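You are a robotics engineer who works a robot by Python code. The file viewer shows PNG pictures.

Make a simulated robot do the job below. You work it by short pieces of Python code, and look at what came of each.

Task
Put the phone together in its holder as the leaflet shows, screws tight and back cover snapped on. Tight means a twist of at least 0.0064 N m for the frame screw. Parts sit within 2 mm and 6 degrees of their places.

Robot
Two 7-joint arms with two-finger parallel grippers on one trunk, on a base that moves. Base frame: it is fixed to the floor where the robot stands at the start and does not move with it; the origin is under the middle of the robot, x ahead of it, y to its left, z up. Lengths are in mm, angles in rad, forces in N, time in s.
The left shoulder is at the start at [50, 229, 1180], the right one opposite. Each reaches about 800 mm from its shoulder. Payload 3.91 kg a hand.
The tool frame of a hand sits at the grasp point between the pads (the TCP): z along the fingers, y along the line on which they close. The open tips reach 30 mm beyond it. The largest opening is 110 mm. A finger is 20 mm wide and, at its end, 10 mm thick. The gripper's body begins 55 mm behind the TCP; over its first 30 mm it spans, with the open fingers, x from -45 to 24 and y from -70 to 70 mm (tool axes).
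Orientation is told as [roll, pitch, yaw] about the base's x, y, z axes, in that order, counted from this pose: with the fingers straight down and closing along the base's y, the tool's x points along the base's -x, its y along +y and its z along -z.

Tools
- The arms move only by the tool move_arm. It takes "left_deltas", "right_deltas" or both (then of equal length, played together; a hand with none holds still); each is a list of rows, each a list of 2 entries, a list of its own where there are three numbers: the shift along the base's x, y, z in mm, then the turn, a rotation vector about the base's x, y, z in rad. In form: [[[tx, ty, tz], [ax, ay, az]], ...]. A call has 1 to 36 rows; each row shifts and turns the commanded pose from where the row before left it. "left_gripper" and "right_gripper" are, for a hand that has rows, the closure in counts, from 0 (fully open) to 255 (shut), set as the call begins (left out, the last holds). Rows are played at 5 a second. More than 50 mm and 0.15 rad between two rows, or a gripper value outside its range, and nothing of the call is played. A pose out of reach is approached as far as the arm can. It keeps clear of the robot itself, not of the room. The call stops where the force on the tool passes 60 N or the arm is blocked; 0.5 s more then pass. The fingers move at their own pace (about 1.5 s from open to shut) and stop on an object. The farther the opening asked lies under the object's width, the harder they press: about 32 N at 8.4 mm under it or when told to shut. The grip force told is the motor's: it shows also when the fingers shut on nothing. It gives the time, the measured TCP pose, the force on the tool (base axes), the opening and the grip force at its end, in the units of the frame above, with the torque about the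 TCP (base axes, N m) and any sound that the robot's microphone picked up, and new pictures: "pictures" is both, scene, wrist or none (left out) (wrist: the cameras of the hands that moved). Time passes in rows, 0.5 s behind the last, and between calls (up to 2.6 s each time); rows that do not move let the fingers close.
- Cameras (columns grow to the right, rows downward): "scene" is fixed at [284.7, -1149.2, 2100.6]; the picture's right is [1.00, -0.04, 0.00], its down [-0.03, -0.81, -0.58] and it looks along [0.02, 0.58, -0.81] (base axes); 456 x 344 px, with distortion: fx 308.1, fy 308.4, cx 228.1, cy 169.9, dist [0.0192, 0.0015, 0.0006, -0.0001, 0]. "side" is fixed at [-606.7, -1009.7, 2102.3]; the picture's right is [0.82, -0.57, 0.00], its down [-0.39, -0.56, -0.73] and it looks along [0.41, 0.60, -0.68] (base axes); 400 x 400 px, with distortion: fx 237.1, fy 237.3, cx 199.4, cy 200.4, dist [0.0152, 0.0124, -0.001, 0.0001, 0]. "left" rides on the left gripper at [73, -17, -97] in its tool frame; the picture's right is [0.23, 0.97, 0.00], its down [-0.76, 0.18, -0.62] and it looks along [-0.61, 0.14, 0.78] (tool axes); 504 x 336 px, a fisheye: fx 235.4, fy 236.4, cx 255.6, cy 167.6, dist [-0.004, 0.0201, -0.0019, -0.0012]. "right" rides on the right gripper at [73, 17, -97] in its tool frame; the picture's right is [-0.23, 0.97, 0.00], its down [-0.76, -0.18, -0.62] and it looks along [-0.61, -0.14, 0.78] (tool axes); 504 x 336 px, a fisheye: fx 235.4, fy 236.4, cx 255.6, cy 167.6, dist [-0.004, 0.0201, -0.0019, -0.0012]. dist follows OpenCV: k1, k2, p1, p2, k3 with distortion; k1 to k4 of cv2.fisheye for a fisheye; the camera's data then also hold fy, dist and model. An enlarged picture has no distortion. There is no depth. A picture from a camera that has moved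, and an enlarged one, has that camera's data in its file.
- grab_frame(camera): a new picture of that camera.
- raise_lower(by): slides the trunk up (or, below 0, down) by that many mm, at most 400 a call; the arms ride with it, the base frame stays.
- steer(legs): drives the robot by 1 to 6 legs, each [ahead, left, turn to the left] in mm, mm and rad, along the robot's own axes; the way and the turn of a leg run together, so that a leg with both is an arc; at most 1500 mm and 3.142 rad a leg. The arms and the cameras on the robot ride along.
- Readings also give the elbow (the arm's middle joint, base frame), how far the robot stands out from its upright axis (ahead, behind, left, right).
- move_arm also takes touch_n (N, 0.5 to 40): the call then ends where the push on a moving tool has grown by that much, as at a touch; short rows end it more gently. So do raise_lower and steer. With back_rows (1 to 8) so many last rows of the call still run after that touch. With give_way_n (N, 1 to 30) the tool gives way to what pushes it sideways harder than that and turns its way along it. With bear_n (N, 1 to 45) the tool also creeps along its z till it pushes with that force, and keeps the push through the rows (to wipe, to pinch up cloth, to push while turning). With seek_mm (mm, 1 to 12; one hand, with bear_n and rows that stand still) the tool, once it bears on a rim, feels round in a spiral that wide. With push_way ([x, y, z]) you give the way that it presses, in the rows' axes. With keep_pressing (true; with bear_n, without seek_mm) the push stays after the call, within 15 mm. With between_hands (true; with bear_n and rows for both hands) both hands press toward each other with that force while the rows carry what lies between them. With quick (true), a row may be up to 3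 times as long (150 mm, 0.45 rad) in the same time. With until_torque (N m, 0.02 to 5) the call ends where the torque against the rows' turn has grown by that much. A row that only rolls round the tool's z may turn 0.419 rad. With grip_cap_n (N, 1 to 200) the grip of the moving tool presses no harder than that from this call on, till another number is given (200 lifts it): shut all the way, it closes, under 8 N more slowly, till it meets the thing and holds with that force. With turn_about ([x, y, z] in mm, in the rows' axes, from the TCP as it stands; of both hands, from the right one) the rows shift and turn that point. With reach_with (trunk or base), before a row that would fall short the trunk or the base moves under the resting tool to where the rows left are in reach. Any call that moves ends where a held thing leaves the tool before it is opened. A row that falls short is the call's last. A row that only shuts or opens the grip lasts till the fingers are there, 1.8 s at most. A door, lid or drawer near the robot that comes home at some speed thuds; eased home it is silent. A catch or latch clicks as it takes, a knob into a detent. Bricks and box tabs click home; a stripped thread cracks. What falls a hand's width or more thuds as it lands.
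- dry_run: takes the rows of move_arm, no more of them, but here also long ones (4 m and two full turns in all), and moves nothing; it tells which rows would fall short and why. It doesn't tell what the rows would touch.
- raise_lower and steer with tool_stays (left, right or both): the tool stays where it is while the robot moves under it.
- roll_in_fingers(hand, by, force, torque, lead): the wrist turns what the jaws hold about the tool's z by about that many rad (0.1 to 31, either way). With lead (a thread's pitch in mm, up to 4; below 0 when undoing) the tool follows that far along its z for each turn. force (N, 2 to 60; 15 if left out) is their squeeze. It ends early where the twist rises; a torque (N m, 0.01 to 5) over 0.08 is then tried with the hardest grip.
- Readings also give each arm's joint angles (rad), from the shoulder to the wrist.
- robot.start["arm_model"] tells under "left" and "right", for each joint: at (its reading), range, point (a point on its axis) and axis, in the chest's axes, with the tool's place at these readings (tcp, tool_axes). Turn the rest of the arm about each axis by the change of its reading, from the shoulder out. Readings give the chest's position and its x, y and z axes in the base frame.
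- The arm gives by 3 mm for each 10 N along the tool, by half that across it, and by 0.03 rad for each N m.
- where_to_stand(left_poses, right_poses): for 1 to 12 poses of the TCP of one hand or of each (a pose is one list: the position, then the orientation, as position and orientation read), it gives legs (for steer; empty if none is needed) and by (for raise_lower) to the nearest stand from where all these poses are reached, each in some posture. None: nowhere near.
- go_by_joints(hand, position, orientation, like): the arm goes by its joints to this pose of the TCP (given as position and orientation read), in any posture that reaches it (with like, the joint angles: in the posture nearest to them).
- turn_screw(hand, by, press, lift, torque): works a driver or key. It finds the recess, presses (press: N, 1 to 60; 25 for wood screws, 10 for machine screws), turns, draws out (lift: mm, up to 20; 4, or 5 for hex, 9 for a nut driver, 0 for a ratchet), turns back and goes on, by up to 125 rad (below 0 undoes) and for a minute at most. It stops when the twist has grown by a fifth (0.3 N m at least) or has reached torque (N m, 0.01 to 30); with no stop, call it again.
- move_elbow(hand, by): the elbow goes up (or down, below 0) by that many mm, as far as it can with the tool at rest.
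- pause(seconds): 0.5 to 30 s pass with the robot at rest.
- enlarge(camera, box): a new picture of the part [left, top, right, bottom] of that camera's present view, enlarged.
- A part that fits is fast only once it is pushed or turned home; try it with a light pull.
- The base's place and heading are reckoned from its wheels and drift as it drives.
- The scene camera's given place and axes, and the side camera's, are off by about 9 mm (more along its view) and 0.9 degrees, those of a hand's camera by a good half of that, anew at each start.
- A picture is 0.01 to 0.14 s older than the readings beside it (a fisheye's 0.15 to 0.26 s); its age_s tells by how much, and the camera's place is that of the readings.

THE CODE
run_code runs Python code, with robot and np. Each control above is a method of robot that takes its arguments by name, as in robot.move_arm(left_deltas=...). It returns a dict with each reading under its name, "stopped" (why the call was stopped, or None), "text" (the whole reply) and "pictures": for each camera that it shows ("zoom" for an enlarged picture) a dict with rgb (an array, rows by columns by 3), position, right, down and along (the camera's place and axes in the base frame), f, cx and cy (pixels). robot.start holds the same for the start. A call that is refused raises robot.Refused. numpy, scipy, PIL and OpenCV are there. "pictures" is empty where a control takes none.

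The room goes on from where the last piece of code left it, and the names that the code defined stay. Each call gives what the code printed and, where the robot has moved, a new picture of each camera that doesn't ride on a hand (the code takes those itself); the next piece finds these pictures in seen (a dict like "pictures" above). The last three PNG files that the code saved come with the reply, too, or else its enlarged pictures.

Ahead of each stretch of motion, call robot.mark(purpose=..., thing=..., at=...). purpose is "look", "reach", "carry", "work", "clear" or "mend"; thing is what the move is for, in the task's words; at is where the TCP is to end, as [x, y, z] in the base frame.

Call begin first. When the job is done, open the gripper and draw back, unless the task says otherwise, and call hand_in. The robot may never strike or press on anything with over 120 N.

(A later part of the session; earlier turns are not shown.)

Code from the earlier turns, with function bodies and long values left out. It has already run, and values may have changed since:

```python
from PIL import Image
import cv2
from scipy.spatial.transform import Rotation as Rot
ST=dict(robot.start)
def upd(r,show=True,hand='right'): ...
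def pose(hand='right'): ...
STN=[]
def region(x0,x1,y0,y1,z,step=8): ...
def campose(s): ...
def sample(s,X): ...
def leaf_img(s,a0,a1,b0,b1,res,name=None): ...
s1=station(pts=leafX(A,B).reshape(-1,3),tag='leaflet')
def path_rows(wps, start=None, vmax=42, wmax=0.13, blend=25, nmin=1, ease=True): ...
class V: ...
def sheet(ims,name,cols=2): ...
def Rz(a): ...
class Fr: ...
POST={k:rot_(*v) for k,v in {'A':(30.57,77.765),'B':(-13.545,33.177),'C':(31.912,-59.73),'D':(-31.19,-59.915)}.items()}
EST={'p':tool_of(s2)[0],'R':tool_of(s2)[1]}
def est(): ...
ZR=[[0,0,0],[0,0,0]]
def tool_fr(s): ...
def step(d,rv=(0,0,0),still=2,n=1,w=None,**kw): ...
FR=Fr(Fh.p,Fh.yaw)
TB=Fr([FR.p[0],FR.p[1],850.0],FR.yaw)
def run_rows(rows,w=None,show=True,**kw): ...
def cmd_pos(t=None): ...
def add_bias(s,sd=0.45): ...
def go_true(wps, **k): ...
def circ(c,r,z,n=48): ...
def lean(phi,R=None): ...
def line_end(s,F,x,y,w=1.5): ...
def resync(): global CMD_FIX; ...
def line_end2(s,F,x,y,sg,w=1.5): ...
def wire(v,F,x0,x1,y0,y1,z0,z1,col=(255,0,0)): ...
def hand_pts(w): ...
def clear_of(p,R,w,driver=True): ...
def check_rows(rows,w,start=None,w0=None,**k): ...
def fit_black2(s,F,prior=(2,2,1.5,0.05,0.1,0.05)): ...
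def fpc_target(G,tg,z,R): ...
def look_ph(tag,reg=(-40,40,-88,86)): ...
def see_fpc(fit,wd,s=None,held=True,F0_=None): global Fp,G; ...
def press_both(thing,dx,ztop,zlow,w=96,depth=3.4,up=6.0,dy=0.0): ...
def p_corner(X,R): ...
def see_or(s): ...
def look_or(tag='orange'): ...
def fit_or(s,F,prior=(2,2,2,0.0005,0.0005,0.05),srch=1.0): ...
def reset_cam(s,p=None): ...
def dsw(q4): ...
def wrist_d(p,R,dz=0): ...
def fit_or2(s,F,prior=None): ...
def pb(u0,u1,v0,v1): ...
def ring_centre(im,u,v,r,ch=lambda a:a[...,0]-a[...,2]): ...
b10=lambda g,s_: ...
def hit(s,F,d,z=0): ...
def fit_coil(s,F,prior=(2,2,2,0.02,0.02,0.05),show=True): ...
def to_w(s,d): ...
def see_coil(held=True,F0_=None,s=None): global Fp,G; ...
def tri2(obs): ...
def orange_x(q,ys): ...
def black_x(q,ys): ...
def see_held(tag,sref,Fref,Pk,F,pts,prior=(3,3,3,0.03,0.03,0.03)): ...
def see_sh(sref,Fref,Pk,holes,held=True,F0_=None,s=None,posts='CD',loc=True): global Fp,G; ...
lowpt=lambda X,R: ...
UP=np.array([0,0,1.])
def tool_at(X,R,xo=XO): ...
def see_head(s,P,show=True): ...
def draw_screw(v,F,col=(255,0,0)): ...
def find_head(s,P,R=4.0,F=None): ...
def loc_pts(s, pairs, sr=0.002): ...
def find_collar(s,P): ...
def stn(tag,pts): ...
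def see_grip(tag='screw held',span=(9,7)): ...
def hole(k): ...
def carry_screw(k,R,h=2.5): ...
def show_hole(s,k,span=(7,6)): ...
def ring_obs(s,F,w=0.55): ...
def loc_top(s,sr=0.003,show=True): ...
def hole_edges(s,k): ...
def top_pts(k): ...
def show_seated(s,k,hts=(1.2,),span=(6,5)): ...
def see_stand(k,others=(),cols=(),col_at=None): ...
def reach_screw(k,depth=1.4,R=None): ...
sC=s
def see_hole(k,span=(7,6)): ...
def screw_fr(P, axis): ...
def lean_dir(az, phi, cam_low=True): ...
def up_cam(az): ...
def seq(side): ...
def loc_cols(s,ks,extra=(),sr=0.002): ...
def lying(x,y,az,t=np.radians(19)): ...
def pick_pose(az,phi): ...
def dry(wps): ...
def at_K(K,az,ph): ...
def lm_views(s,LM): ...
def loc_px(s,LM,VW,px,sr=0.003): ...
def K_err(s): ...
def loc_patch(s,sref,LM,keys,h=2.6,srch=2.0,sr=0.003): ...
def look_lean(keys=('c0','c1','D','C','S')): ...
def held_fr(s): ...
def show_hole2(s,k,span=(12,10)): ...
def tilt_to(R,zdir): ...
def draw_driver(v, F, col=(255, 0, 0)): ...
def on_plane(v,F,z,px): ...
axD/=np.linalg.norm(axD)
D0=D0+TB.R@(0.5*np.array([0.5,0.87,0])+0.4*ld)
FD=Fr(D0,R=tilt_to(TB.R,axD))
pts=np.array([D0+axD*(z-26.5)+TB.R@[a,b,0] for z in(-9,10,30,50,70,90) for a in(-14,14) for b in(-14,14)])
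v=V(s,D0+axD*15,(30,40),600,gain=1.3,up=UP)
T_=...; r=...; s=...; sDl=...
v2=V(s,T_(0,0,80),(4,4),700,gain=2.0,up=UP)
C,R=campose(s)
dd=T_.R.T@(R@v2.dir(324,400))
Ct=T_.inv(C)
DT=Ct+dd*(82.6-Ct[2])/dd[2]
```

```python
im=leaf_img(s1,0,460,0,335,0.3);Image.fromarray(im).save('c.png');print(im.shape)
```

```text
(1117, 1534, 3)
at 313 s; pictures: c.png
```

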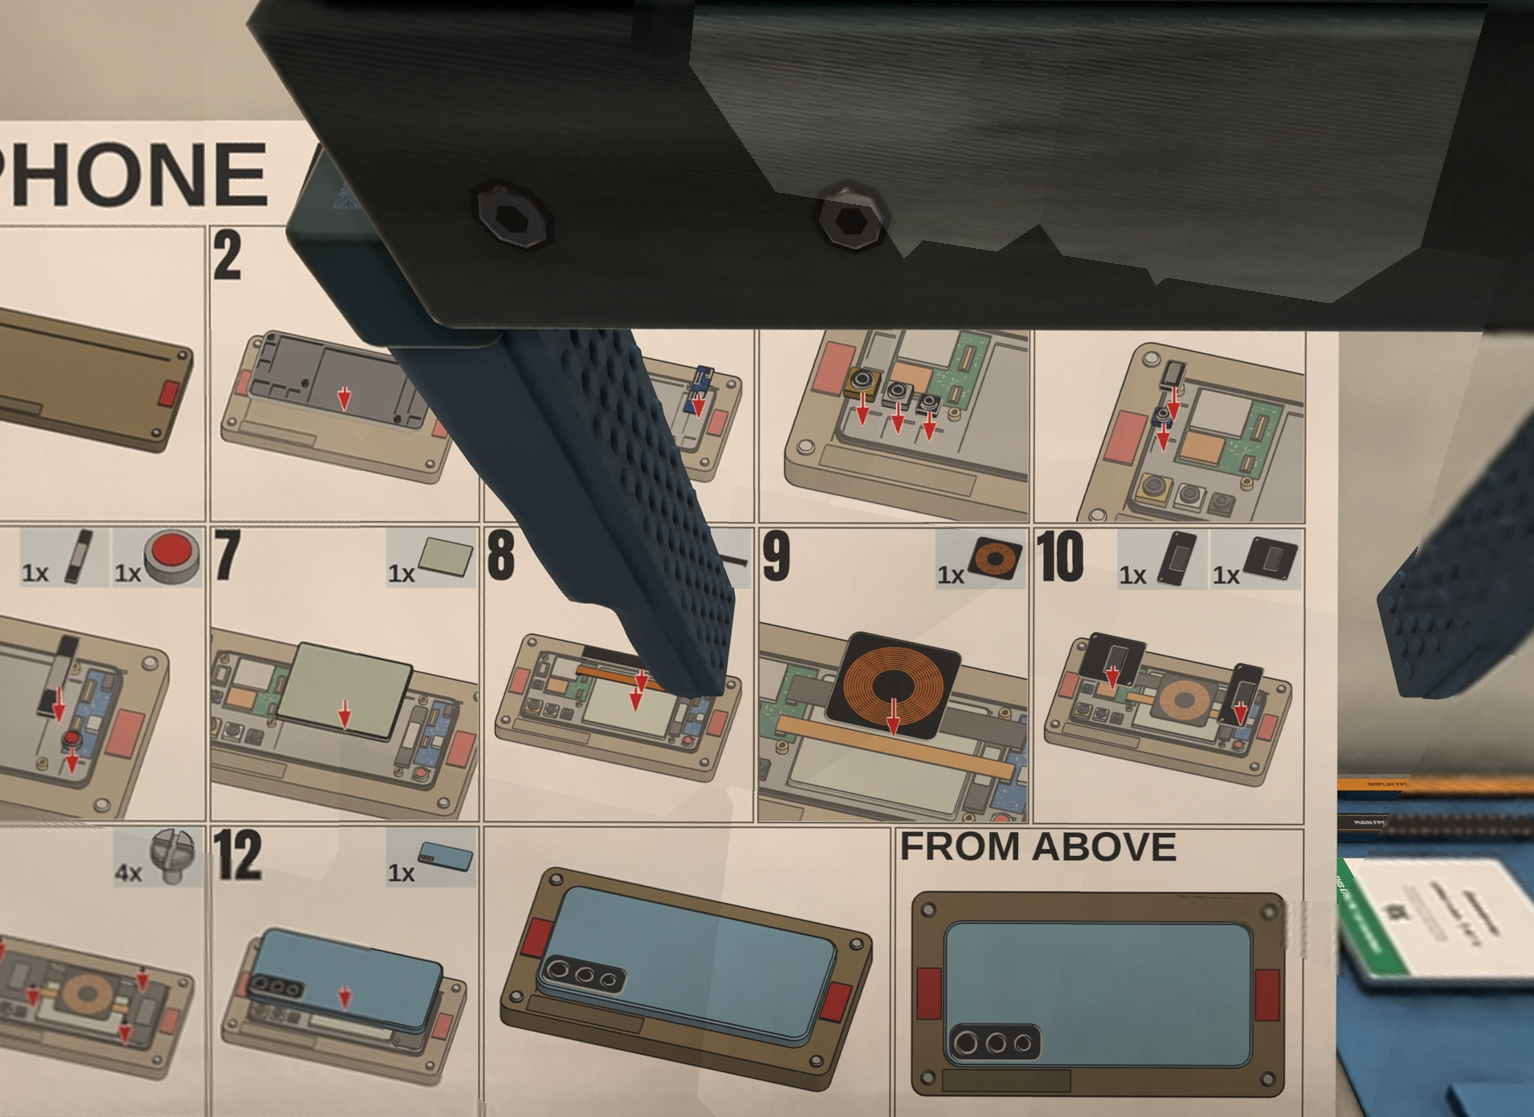

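```python
RS=up_cam(np.radians(90))
def over_screw(k,h,R,hh=2.55): return hole(k)+[0,0,hh+h]-R@DT
p1=over_screw('C',4.5,RS);c=est()
wps=[(np.r_[(c[0]+0.25*(p1-c[0]))[:2],c[0][2]+2],up_cam(np.radians(78))),(p1+[0,0,14],RS),(p1+[0,0,4],RS)]
check_rows(path_rows(wps,start=c,blend=10),15,driver=False)
robot.mark(purpose='carry',thing='screwdriver',at=p1.round(1).tolist())
r=go_true(wps,tail=(p1,[0.6,0.4]),still=3,blend=10)
def show_tip(s,k,hh=2.55,span=(7,7)):
    T_=tool_fr(s);Fh=Fr(hole(k),FR.yaw);v=V(s,hole(k)+[0,0,hh+1.5],span,700,gain=1.6,up=UP)
    v.line(Fh(circ((0,0),1.9,hh)),(0,255,0));v.line(T_(circ(DT[:2],1.6,DT[2])));v.dot(T_(*DT))
    sheet([v,V(s,hole(k)+[0,0,hh+1.5],span,700,gain=1.6,up=UP)],'c.png');e=Fh.inv(T_(*DT))-[0,0,hh];print('tip from head',e.round(2),'tool z',(FR.R.T@T_.R[:,2]).round(3));return v,e
s=stn('driver over C',FR(region(-36,36,-82,84,4.6,9)));loc_top(s);loc_top(s)
v,e=show_tip(s,'C');print(ST['right_joint angles'])
```

```text
clear: driver, its stand, leaflet, wall, lowest z [999.   65.7  99.2 125.4  74.1] at [0 0 8 0 8] of 9
t 315.7 p [644.1, -440.1, 951.0] o [0.004, -0.002, -1.657] F [0.2, 0.0, -0.4] M [0.0, 0.01, 0.01] w 15.1 g 31.9 chest [294.6, -218.9, 1222.2]  
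  top: ring 53 feats 0 res 2.06 move [-0.23  0.63 -0.79 -0.71 -0.63 -0.03] sd [0.57 0.58 0.4  2.97 2.99 3.  ]
  top: ring 96 feats 2 res 0.53 move [ 0.59  0.06  0.85  5.89  0.27 -1.82] sd [0.49 0.47 0.26 2.39 2.6  0.76]
tip from head [0.48 1.55 4.18] tool z [ 0.004  0.003 -1.   ]
[1.093, 1.054, -1.326, 2.217, -1.864, 1.569, -0.34]
at 316 s; pictures: scene, side, c.png
```

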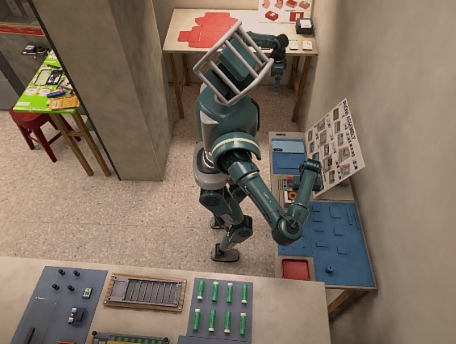

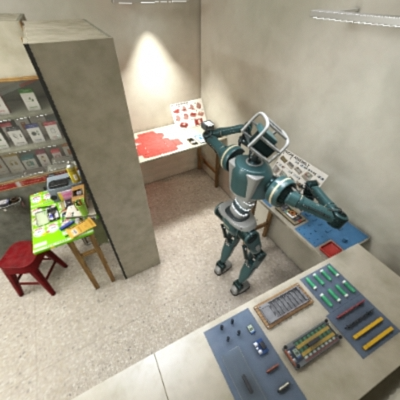

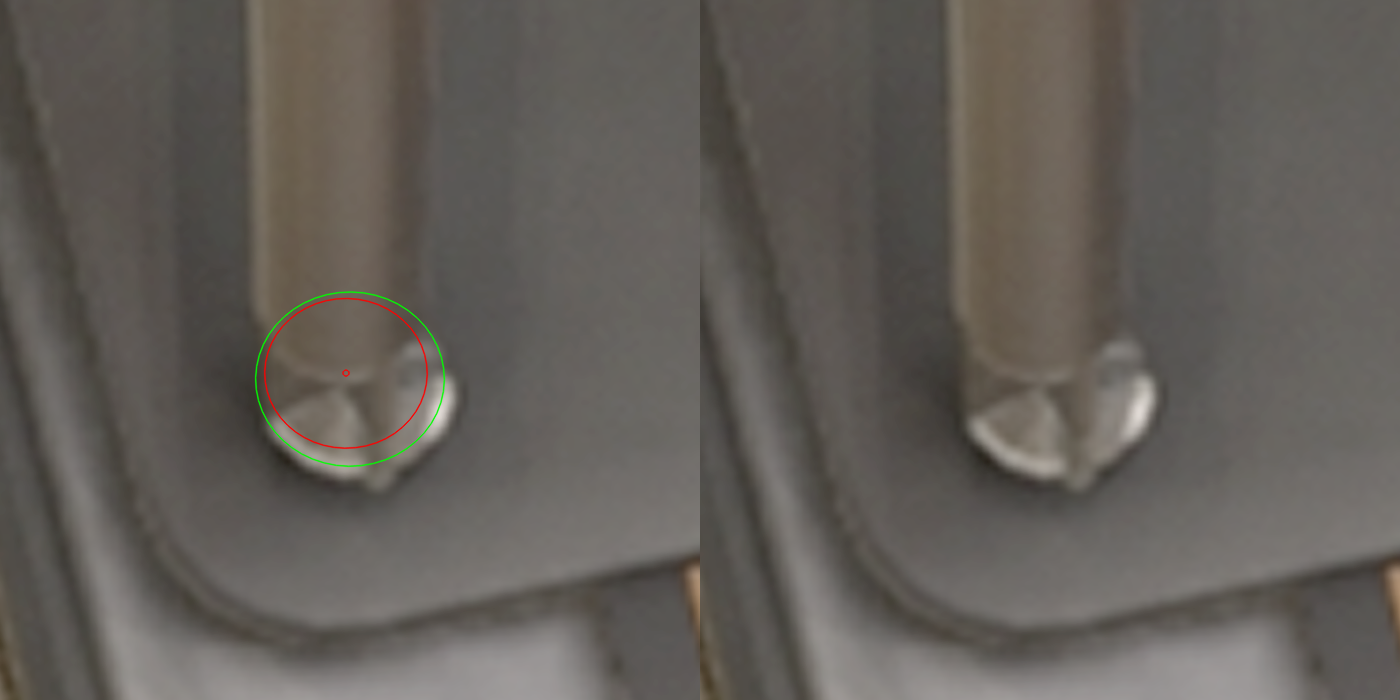

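```python
reset_cam(s,EST['p'])
for i in range(3): loc_top(s)
v,e=show_tip(s,'C');print('true-cmd',EST['p']-cmd_pos(),'read-true',np.array(ST['right_position'])-EST['p'])
```

```text
top: ring 96 feats 2 res 0.50 move [ 0.14 -0.63  0.38  5.46 -0.13 -1.81] sd [0.49 0.47 0.26 2.36 2.59 0.75]
  top: ring 96 feats 2 res 0.45 move [ 0.06 -0.17  0.04  0.8   0.17 -0.34] sd [0.48 0.37 0.24 1.87 2.58 0.69]
  top: ring 96 feats 2 res 0.49 move [ 0.04 -0.08  0.02  0.4   0.18 -0.14] sd [0.49 0.37 0.24 1.84 2.59 0.69]
tip from head [0.48 1.53 4.14] tool z [ 0.003  0.005 -1.   ]
true-cmd [ 1.344  0.178 -0.614] read-true [-0.545  2.93   0.562]
at 316 s; pictures: c.png
```

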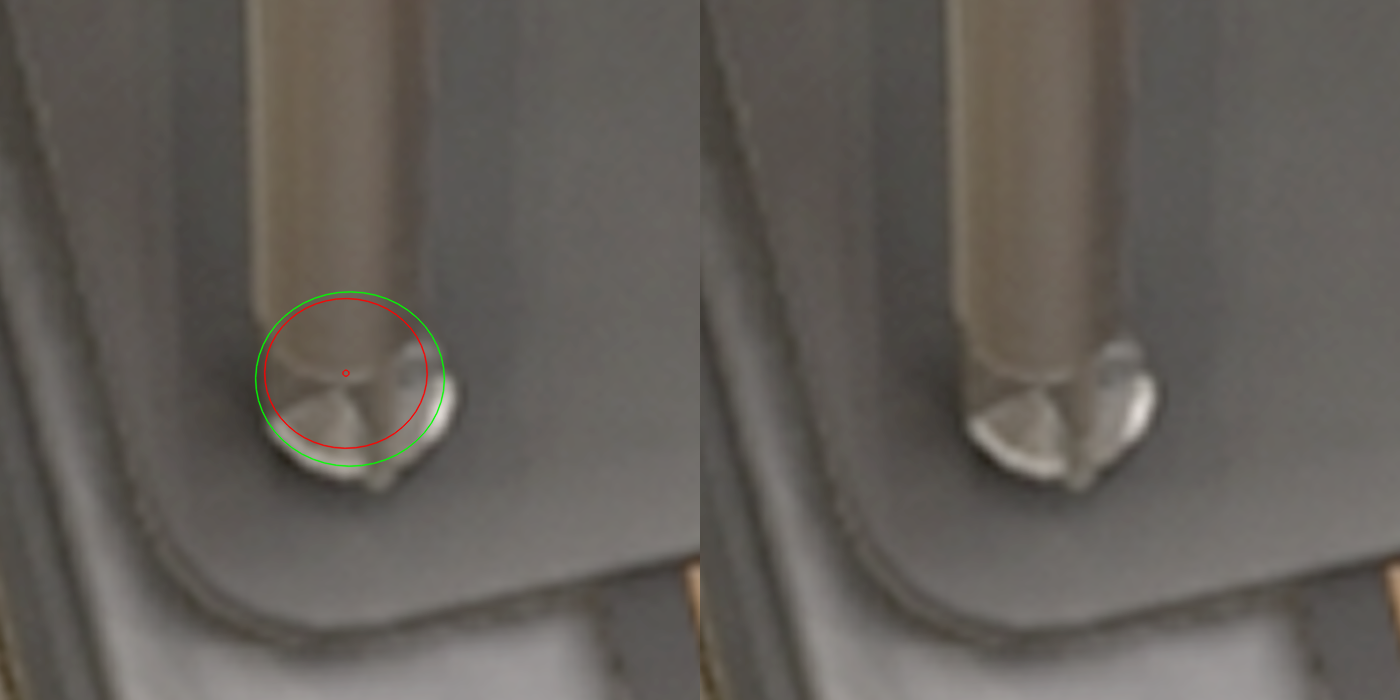

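```python
r=step(FR.R@np.array([-0.65,-1.45,-0.2]),still=3)
s=stn('driver over C 2',FR(region(-36,36,-82,84,4.6,9)))
for i in range(3): loc_top(s)
v,e=show_tip(s,'C');add_bias(s)
```

```text
t 316.6 p [644.3, -442.3, 951.0] o [0.004, -0.002, -1.657] F [0.0, -0.2, 0.6] M [0.01, -0.04, -0.01] w 15.1 g 32.4 chest [294.6, -218.9, 1222.2]  
  top: ring 96 feats 3 res 0.39 move [ 1.28 -0.38  0.33  2.43  1.72 -0.23] sd [0.55 0.37 0.26 1.88 2.94 0.61]
  top: ring 96 feats 3 res 0.46 move [ 0.3   0.   -0.12 -0.07  1.55 -0.14] sd [0.55 0.34 0.25 1.71 2.91 0.6 ]
  top: ring 96 feats 3 res 0.42 move [ 0.16  0.04 -0.07 -0.18  0.88  0.08] sd [0.5  0.34 0.24 1.7  2.67 0.6 ]
tip from head [ 0.83 -0.32  4.03] tool z [-0. -0. -1.]
at 317 s; pictures: scene, side, c.png
```

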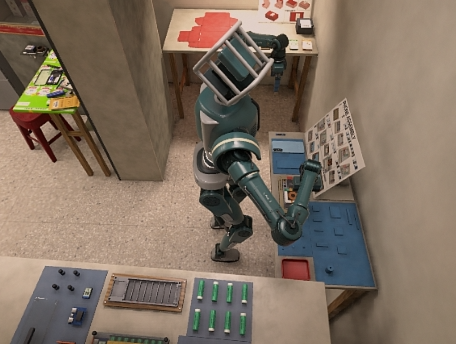

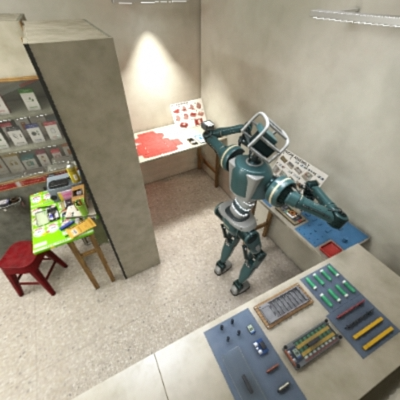

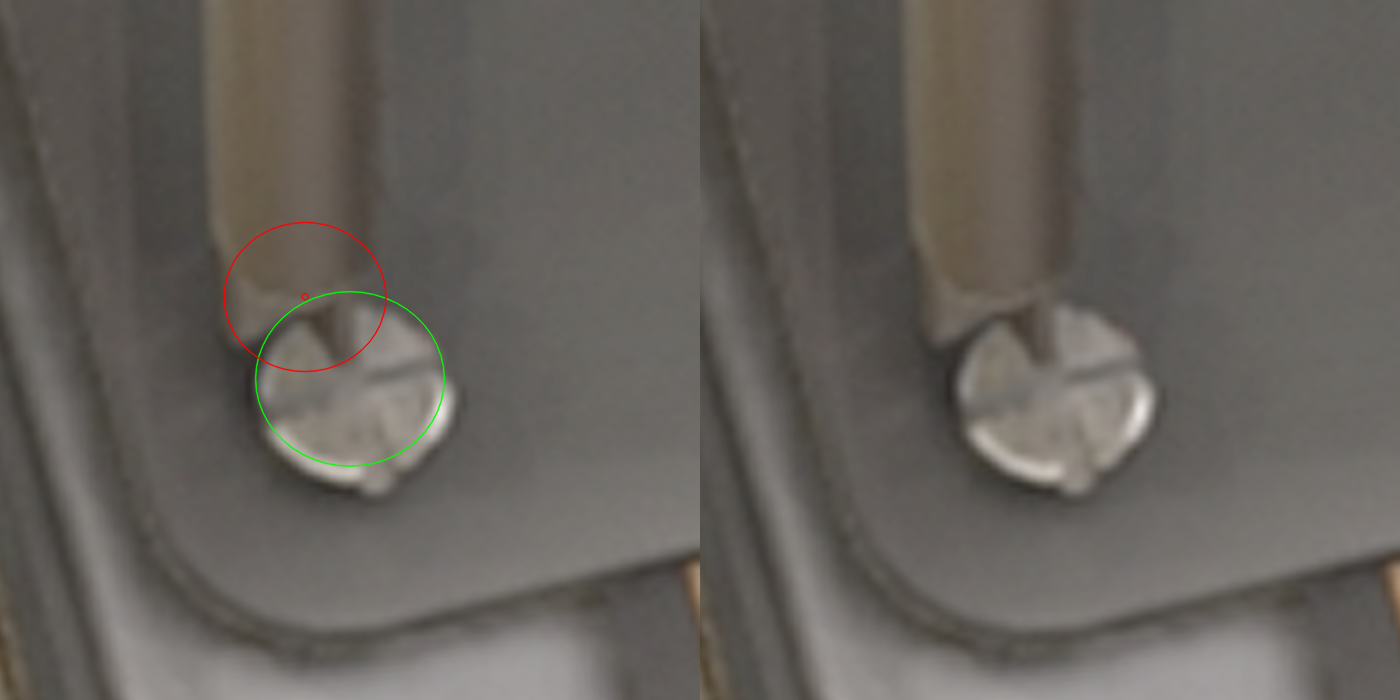

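```python
r=step(FR.R@np.array([-0.8,0.35,0]),still=3)
s=stn('driver over C 3',FR(region(-36,36,-82,84,4.6,9)))
for i in range(3): loc_top(s,show=i==2)
v,e=show_tip(s,'C');add_bias(s)
```

```text
t 317.5 p [642.7, -443.4, 951.6] o [0.004, -0.002, -1.657] F [0.2, 0.1, 0.1] M [-0.02, -0.03, 0.0] w 15.1 g 31.3 chest [294.6, -218.9, 1222.2]  
  top: ring 96 feats 3 res 0.42 move [-0.02 -0.01  0.02  0.09 -0.12 -0.02] sd [0.49 0.35 0.23 1.76 2.61 0.6 ]
tip from head [-0.22 -0.32  4.2 ] tool z [ 0.004 -0.002 -1.   ]
at 318 s; pictures: scene, side, c.png
```

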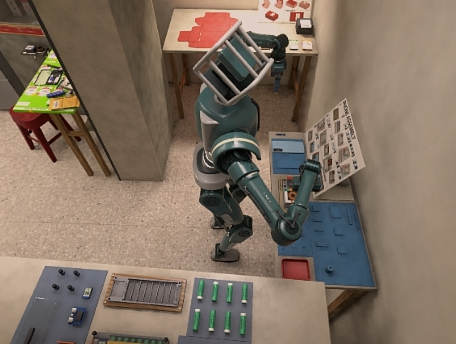

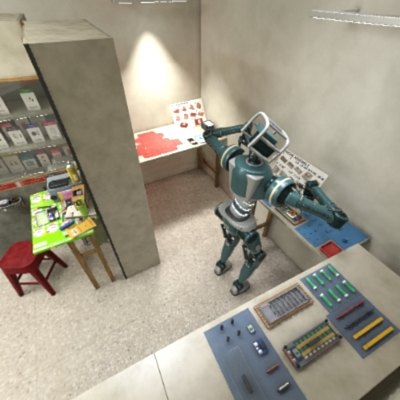

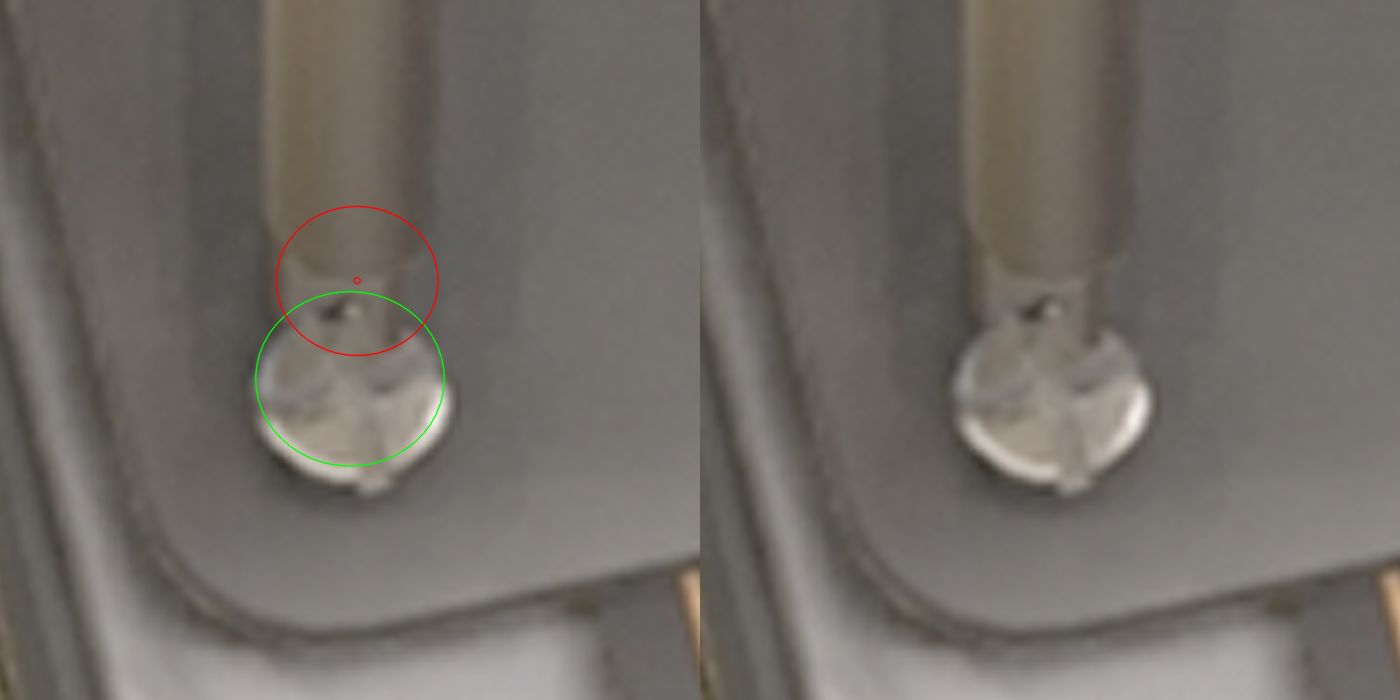

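```python
def drive(by=40,press=10,torque=0.01,lift=4):
    a=pose();e0=EST['p']-a[0]
    r=upd(robot.turn_screw(hand='right',by=by,press=press,lift=lift,torque=torque));b=pose()
    EST['p']=b[0]+e0;EST['R']=b[1];resync();return r
robot.mark(purpose='work',thing='frame screw',at=(EST['p']-[0,0,6]).round(1).tolist())
r=drive()
print(ST['right_joint angles'])
s=stn('driven C',FR(region(-36,36,-82,84,4.6,9)))
for i in range(3): loc_top(s,show=i==2)
v,e=show_tip(s,'C',hh=1.2)
```

```text
t 365.4 stop the twist has grown | p [640.5, -444.1, 947.2] o [0.003, 0.012, -2.48] F [-0.1, 0.0, -0.6] M [0.01, 0.0, -0.02] w 15.1 g 32.3
    ['turned: 0.0', 'stopped: the twist has grown']
[0.935, 1.052, -1.166, 2.229, -1.913, 1.618, 0.452]
  top: ring 96 feats 5 res 0.38 move [-0.04 -0.02  0.02  0.07 -0.21 -0.06] sd [0.33 0.38 0.26 1.74 1.84 0.83]
tip from head [-2.24 -1.12  1.16] tool z [ 0.014  0.009 -1.   ]
at 365 s; pictures: scene, side, c.png
```

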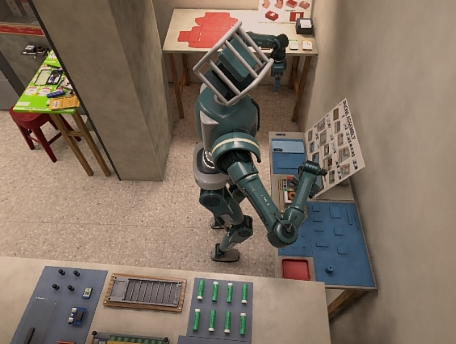

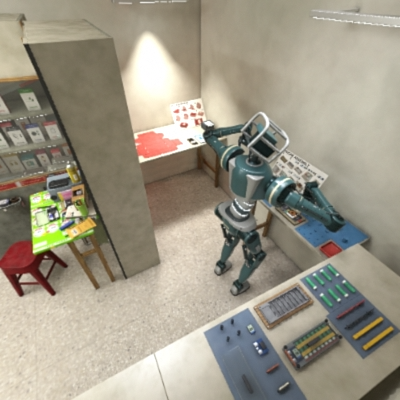

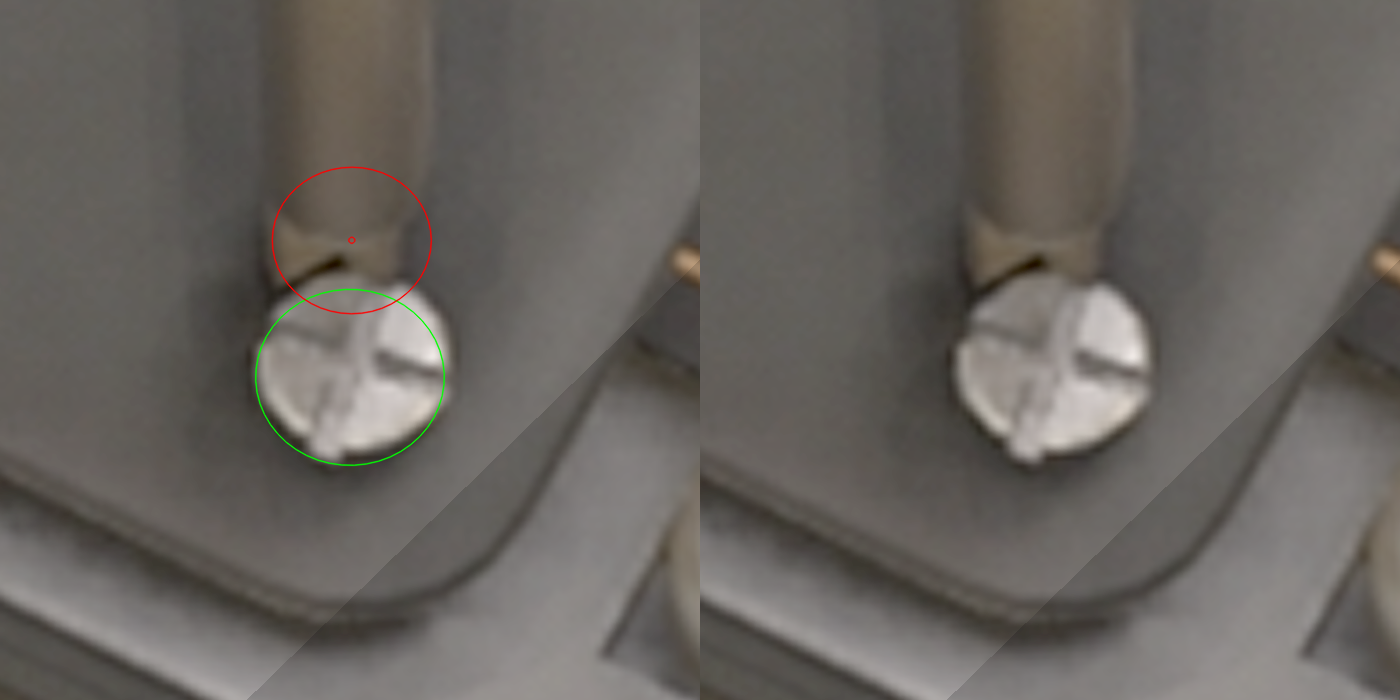

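```python
print(r['text']);print({k:v for k,v in r.items() if k not in('text','pictures')})
v=V(s,FR(0,-40,4.6),(60,55),1300,gain=1.4,up=UP)
for k in 'CD': v.line(Fr(hole(k),FR.yaw)(circ((0,0),1.9,2.2)),(0,255,0))
sheet([v],'c.png')
```

```text
time_s: 365.4
left_position: [573.0, 112.0, 1144.3]
left_orientation: [0.001, 0.0, 0.008]
left_force: [-0.1, -0.5, -0.2]
left_moment: [-0.01, -0.02, 0.03]
left_gripper_width: 110.0
left_grip_force: 0.0
left_joint angles: [1.473, 1.492, -0.998, 2.335, -1.234, 1.913, -2.241]
left_elbow: [380.3, 319.0, 1228.1]
right_position: [640.5, -444.1, 947.2]
right_orientation: [0.003, 0.012, -2.48]
right_force: [-0.1, 0.0, -0.6]
right_moment: [0.01, 0.0, -0.02]
right_gripper_width: 15.1
right_grip_force: 32.3
right_joint angles: [0.935, 1.052, -1.166, 2.229, -1.913, 1.618, 0.452]
right_elbow: [488.3, -705.6, 1126.3]
trunk travel left (down, up): [-441.0, 62.0]
robot x, y, heading: [291.3, -222.2, 0.008]
stands out: [438.0, 295.0, 601.0, 555.0]
chest position: [293.8, -219.5, 1220.8]
chest axes: [[1.0, 0.0083, 0.0001], [-0.0083, 1.0, 0.0], [-0.0001, 0.0, 1.0]]
turned: 0.0
stopped: the twist has grown
{'stopped': 'the twist has grown', 'time_s': 365.4, 'left_position': [573.0, 112.0, 1144.3], 'left_orientation': [0.001, 0.0, 0.008], 'left_force': [-0.1, -0.5, -0.2], 'left_moment': [-0.01, -0.02, 0.03], 'left_gripper_width': 110.0, 'left_grip_force': 0.0, 'left_joint angles': [1.473, 1.492, -0.998, 2.335, -1.234, 1.913, -2.241], 'left_elbow': [380.3, 319.0, 1228.1], 'right_position': [640.5, -444.1, 947.2], 'right_orientation': [0.003, 0.012, -2.48], 'right_force': [-0.1, 0.0, -0.6], 'right_moment': [0.01, 0.0, -0.02], 'right_gripper_width': 15.1, 'right_grip_force': 32.3, 'right_joint angles': [0.935, 1.052, -1.166, 2.229, -1.913, 1.618, 0.452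], 'right_elbow': [488.3, -705.6, 1126.3], 'trunk travel left (down, up)': [-441.0, 62.0], 'robot x, y, heading': [291.3, -222.2, 0.008], 'stands out': [438.0, 295.0, 601.0, 555.0], 'chest position': [293.8, -219.5, 1220.8], 'chest axes': [[1.0, 0.0083, 0.0001], [-0.0083, 1.0, 0.0], [-0.0001, 0.0, 1.0]], 'turned': 0.0}
at 365 s; pictures: c.png
```

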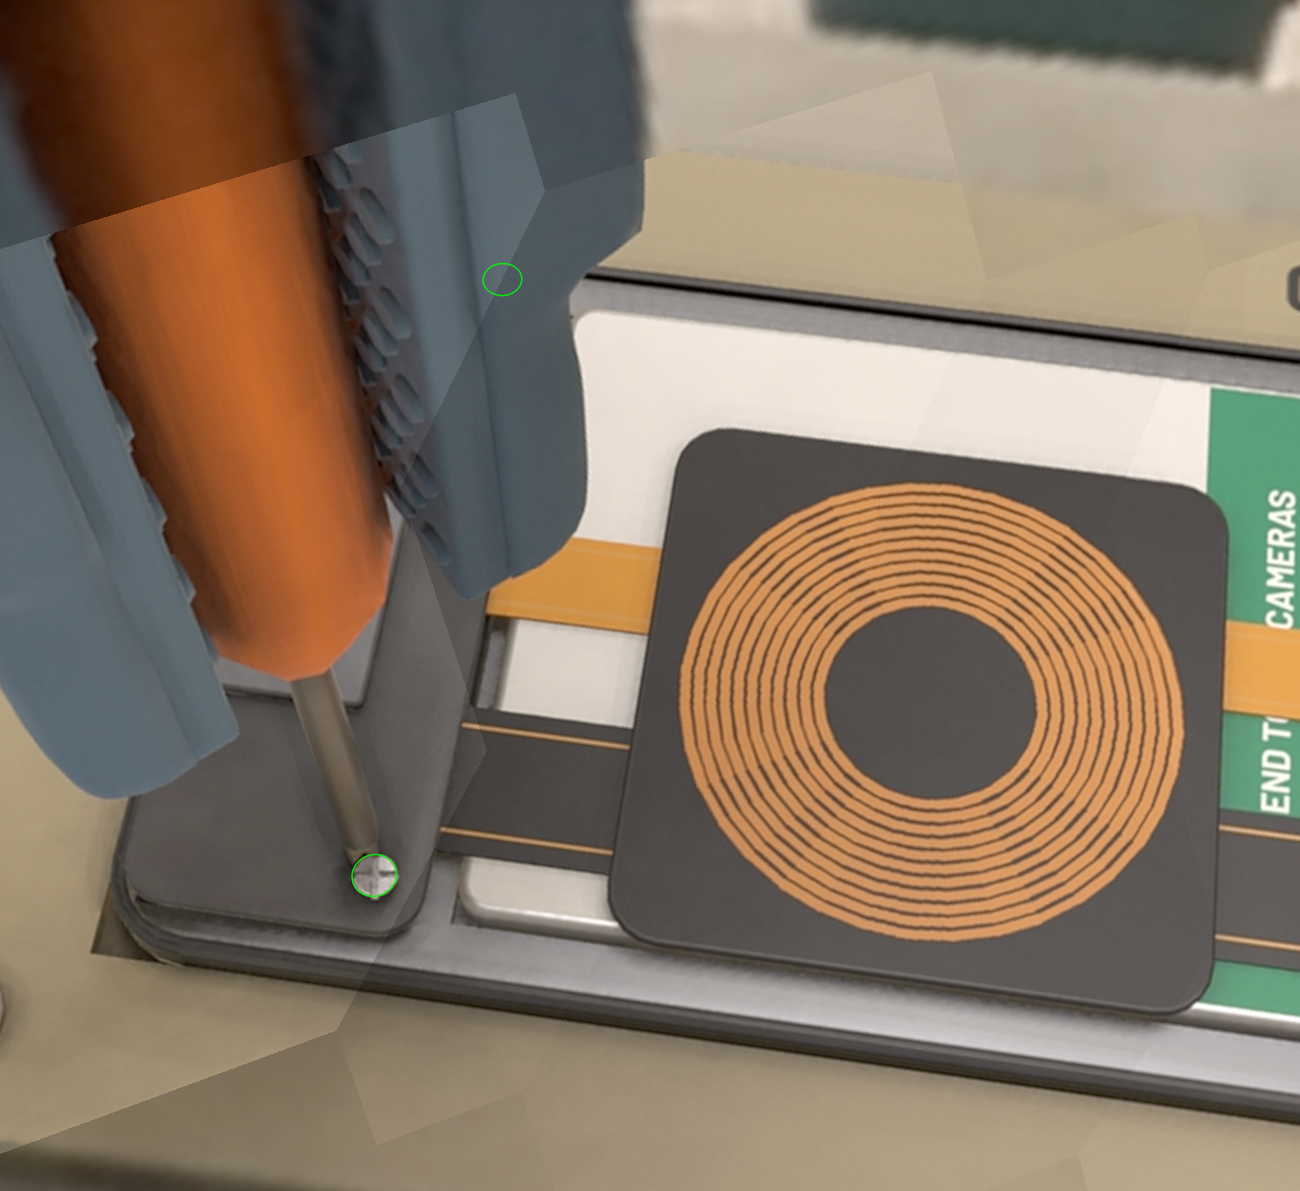

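```python
Tl=tool_fr(sDl);v2=V(sDl,Tl(0,0,80),(4,4),700,gain=2.0,up=UP)
for p in((203,462),(392,513),(324,400),(318,425)):
    q=on_plane(v2,Tl,82.6,p);print(q.round(2),np.degrees(np.arctan2(*(q-DT)[[1,0]])).round(1),np.linalg.norm(q-DT).round(2))
def ortho(s,F,z,half,res=0.008,gain=1.6):
    a=np.arange(-half,half,res);X,Y=np.meshgrid(a,-a);im,m=sample(s,F(np.stack([X,Y,np.full_like(X,z)],-1).reshape(-1,3)).reshape(X.shape+(3,)))
    return np.clip(im*gain,0,255).astype(np.uint8)
ims=[ortho(q,Fr(hole('C'),FR.yaw),2.2,2.8) for q in (sC,STN[-3],STN[-2],STN[-1])]
for im in ims: cv2.drawMarker(im,(350,350),(255,0,0),cv2.MARKER_CROSS,20,1)
sheet(ims,'c.png')
```

```text
[ 0.02  1.65 82.6 ] 71.2 1.61
[ 1.03 -0.38 82.6 ] -18.4 1.61
[-0.5   0.13 82.6 ] 0.0 0.0
[-0.2   0.26 82.6 ] 23.2 0.32
at 365 s; pictures: c.png
```

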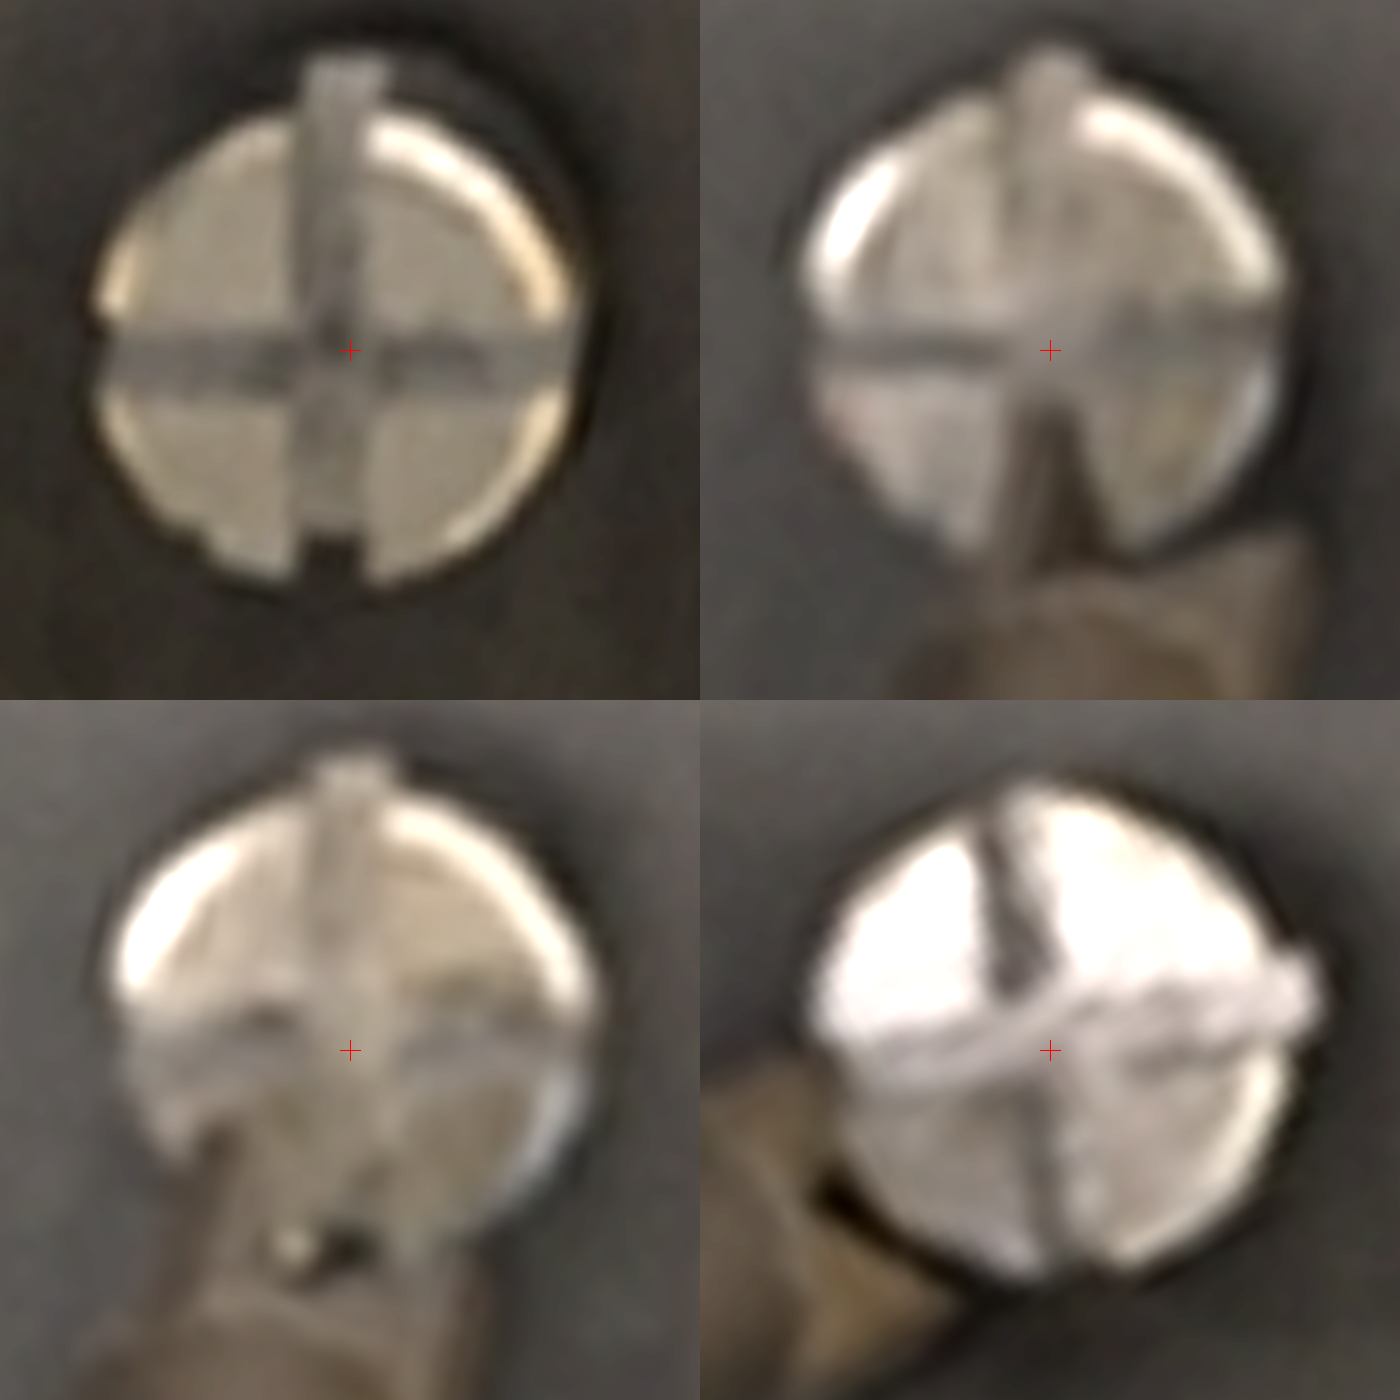

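```python
BL=18.6;HH=2.1
def az_of(R): x=FR.R.T@R[:,0];return np.degrees(np.arctan2(x[1],x[0]))
def tip_go(k,az,h,hh=None,dxy=(0,0),up=0,still=3,**kw):
    # from the estimated true pose, as steps; turning about the tip
    hh=HH if hh is None else hh;p,R=est();t0=p+R@DT;t1=hole(k)+FR.R@[dxy[0],dxy[1],hh+h];R1=up_cam(np.radians(az));rows=[]
    if up: rows.append([[0,0,up],[0,0,0]]);p=p+[0,0,up];t0=t0+[0,0,up]
    da=np.radians(az-az_of(R));tilt=Rot.from_matrix(Rz(-da)@R1@R.T).as_rotvec();tilt=np.where(np.abs(tilt)<0.006,0,tilt)
    n=max(1,int(np.ceil(abs(da)/0.38)),int(np.ceil(np.linalg.norm(t1-t0)/30)));R0=R
    if np.abs(tilt).max()>0 and abs(da)>0.13: n=max(n,int(np.ceil(abs(da)/0.14)))
    for i in range(1,n+1):
        f=i/n;Ri=Rz(da*f)@Rot.from_rotvec(tilt*f).as_matrix()@R0;pi=t0+(t1-t0)*f-Ri@DT
        rows.append([(pi-p).tolist(),Rot.from_matrix(Ri@R.T).as_rotvec().tolist()]);p,R=pi,Ri
    return run_rows(rows+[ZR]*still,**kw)
def see_tip(k,tag='tip',hh=None,span=(5,5)):
    y=POST[k][1];s=stn(tag+' '+k,FR(region(-36,36,max(-82,y-100),min(y+100,84),4.6,9)))
    for i in range(3): loc_top(s,show=i==2)
    v,e=show_tip(s,k,hh=HH if hh is None else hh,span=span);print('az %.1f'%az_of(EST['R']));return s,v,e
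print(az_of(EST['R']))
robot.mark(purpose='mend',thing='frame screw',at=over_screw('C',-0.9,RS,HH).round(1).tolist())
r=tip_go('C',11-BL+90,1.5,up=2.0)
s,v,e=see_tip('C')
```

```text
42.08750199530147
t 367.5 p [644.5, -443.4, 947.1] o [-0.016, -0.004, -1.779] F [-4.2, -0.7, 0.8] M [-0.07, 0.32, -0.02] w 15.1 g 32.2 chest [293.5, -219.6, 1220.9]  
  top: ring 96 feats 2 res 0.38 move [ 0.05  0.01 -0.05 -0.06  0.36  0.1 ] sd [0.45 0.35 0.25 1.76 2.5  0.77]
tip from head [-1.3  -1.49  0.64] tool z [-0.019 -0.    -1.   ]
az 83.0
at 368 s; pictures: scene, side, c.png
```

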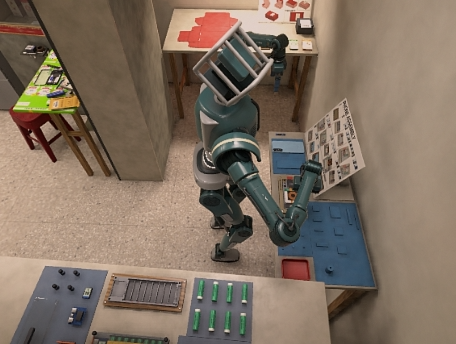

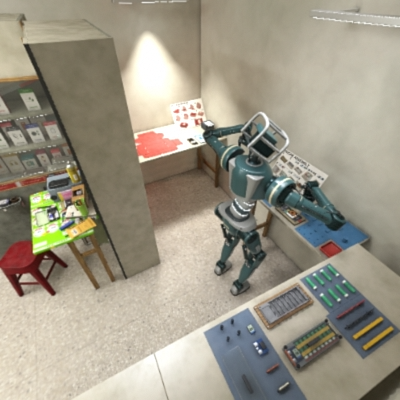

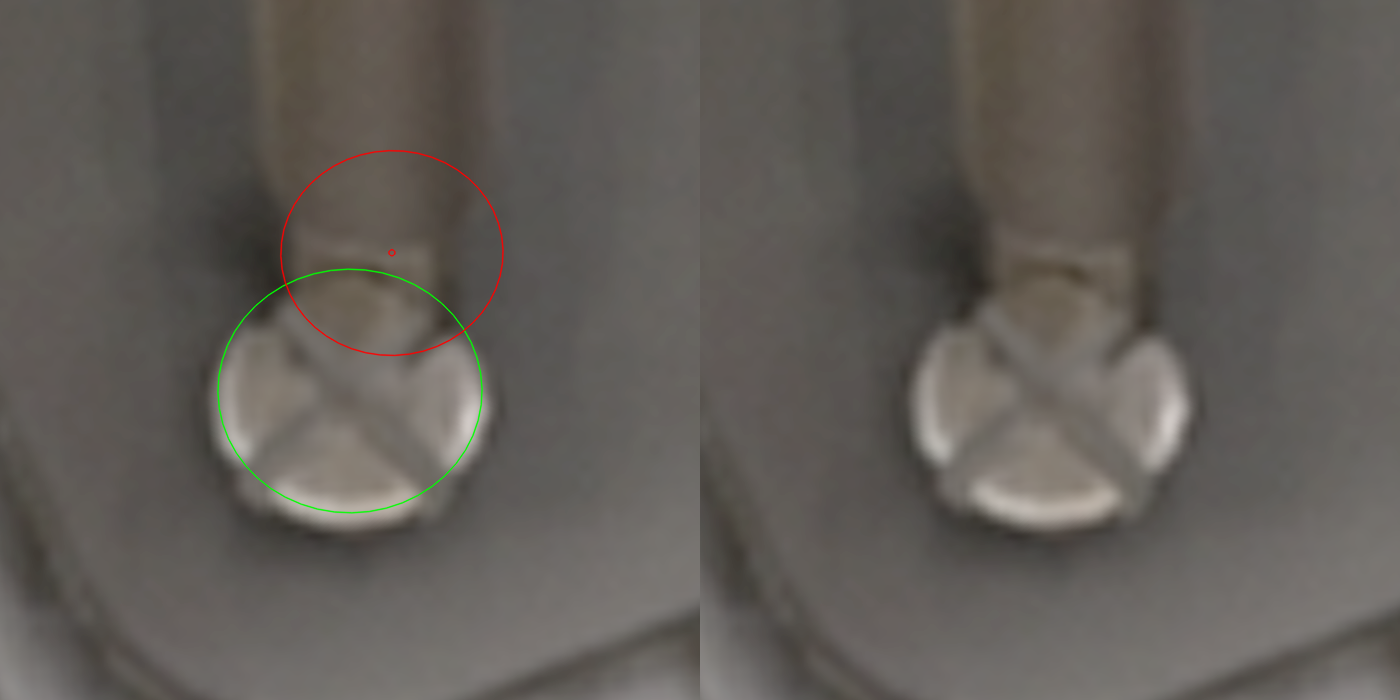

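```python
DT=Ct+dd*(83.9-Ct[2])/dd[2];print(DT)
r=run_rows([[(FR.R@np.array([-0.7,0,1.2])).tolist(),[0,0,0]],[(FR.R@np.array([0.4,1.0,2.0])).tolist(),[0,0,0]]]+[ZR]*3)
EST['R']=pose()[1];EST['p']=EST['p']+[-0.7,0,0]
s,v,e=see_tip('C')
sheet([v,ortho(s,Fr(hole('C'),FR.yaw),HH,2.8)],'c.png')
```

```text
[-1.028 -0.008 83.9  ]
t 368.6 p [645.3, -442.4, 949.8] o [0.001, -0.002, -1.778] F [0.3, 0.0, 0.1] M [0.03, 0.0, 0.01] w 15.1 g 32.3 chest [293.9, -219.6, 1220.9]  
  top: ring 96 feats 1 res 0.38 move [ 0.17  0.13 -0.1  -0.63  0.95  0.24] sd [0.47 0.39 0.26 1.94 2.56 0.89]
tip from head [1.09 0.52 3.02] tool z [-0.001 -0.004 -1.   ]
az 83.1
at 369 s; pictures: scene, side, c.png
```

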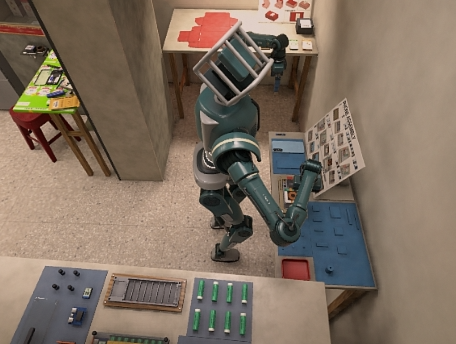

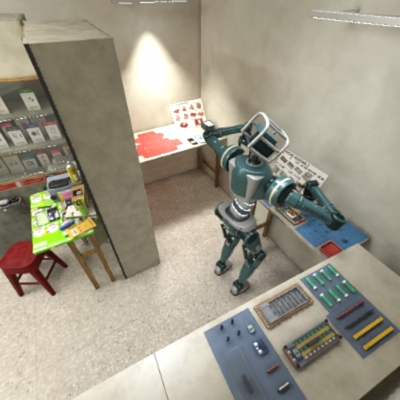

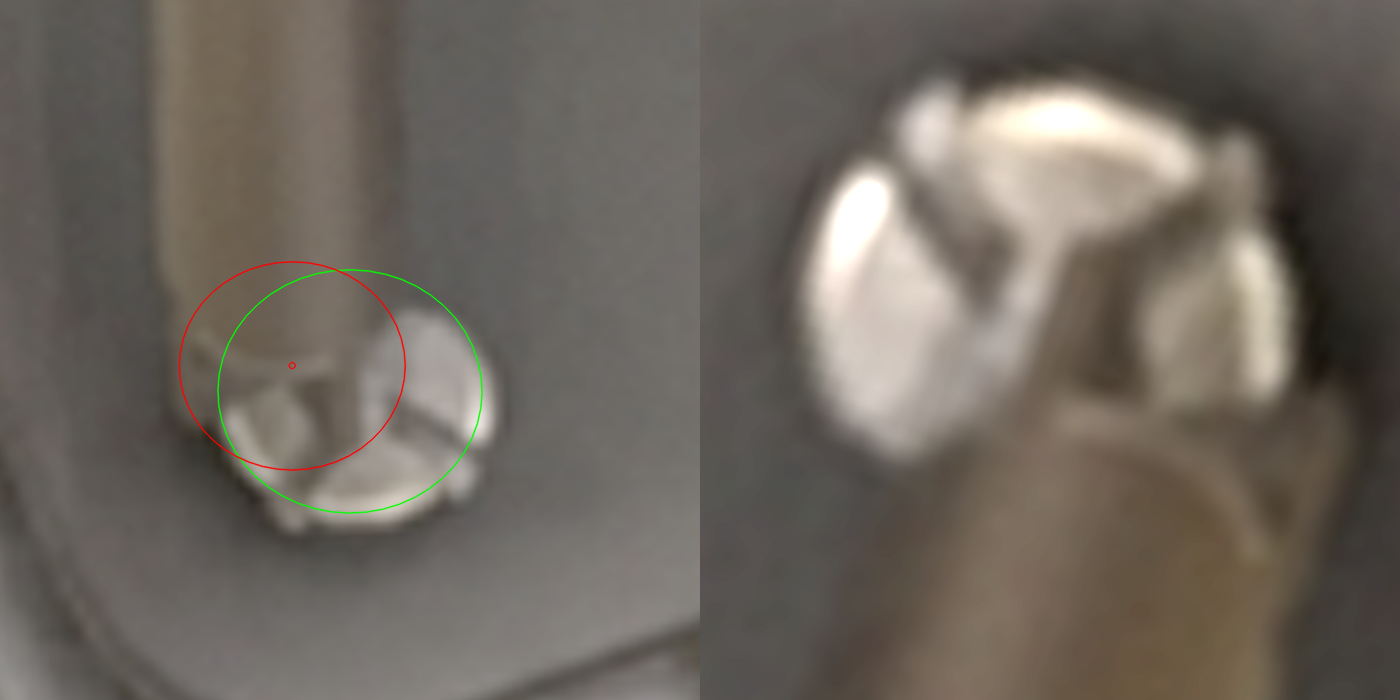

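```python
DT=np.array([-1.03,0.2,83.9]);EST['p']=EST['p']+FR.R@[0.1,-0.15,0]
r=tip_go('C',36-BL+180,2.0)
s,v,e=see_tip('C');print(ST['right_joint angles'])
sheet([v,ortho(s,Fr(hole('C'),FR.yaw),HH,2.8)],'c.png')
```

```text
t 370.5 p [640.2, -444.3, 950.3] o [-0.001, -0.005, 0.214] F [-0.4, -1.3, -0.9] M [0.02, 0.02, -0.01] w 15.1 g 31.5 chest [293.8, -219.6, 1220.6]  
  top: ring 96 feats 10 res 0.73 move [ 0.14 -0.03  0.04  0.15  0.77 -0.02] sd [0.42 0.24 0.19 1.21 2.25 0.59]
tip from head [-0.98 -0.03  0.74] tool z [-0.003  0.011 -1.   ]
az -163.0
[1.107, 1.073, -1.346, 2.229, -1.859, 1.553, -2.211]
at 371 s; pictures: scene, side, c.png
```

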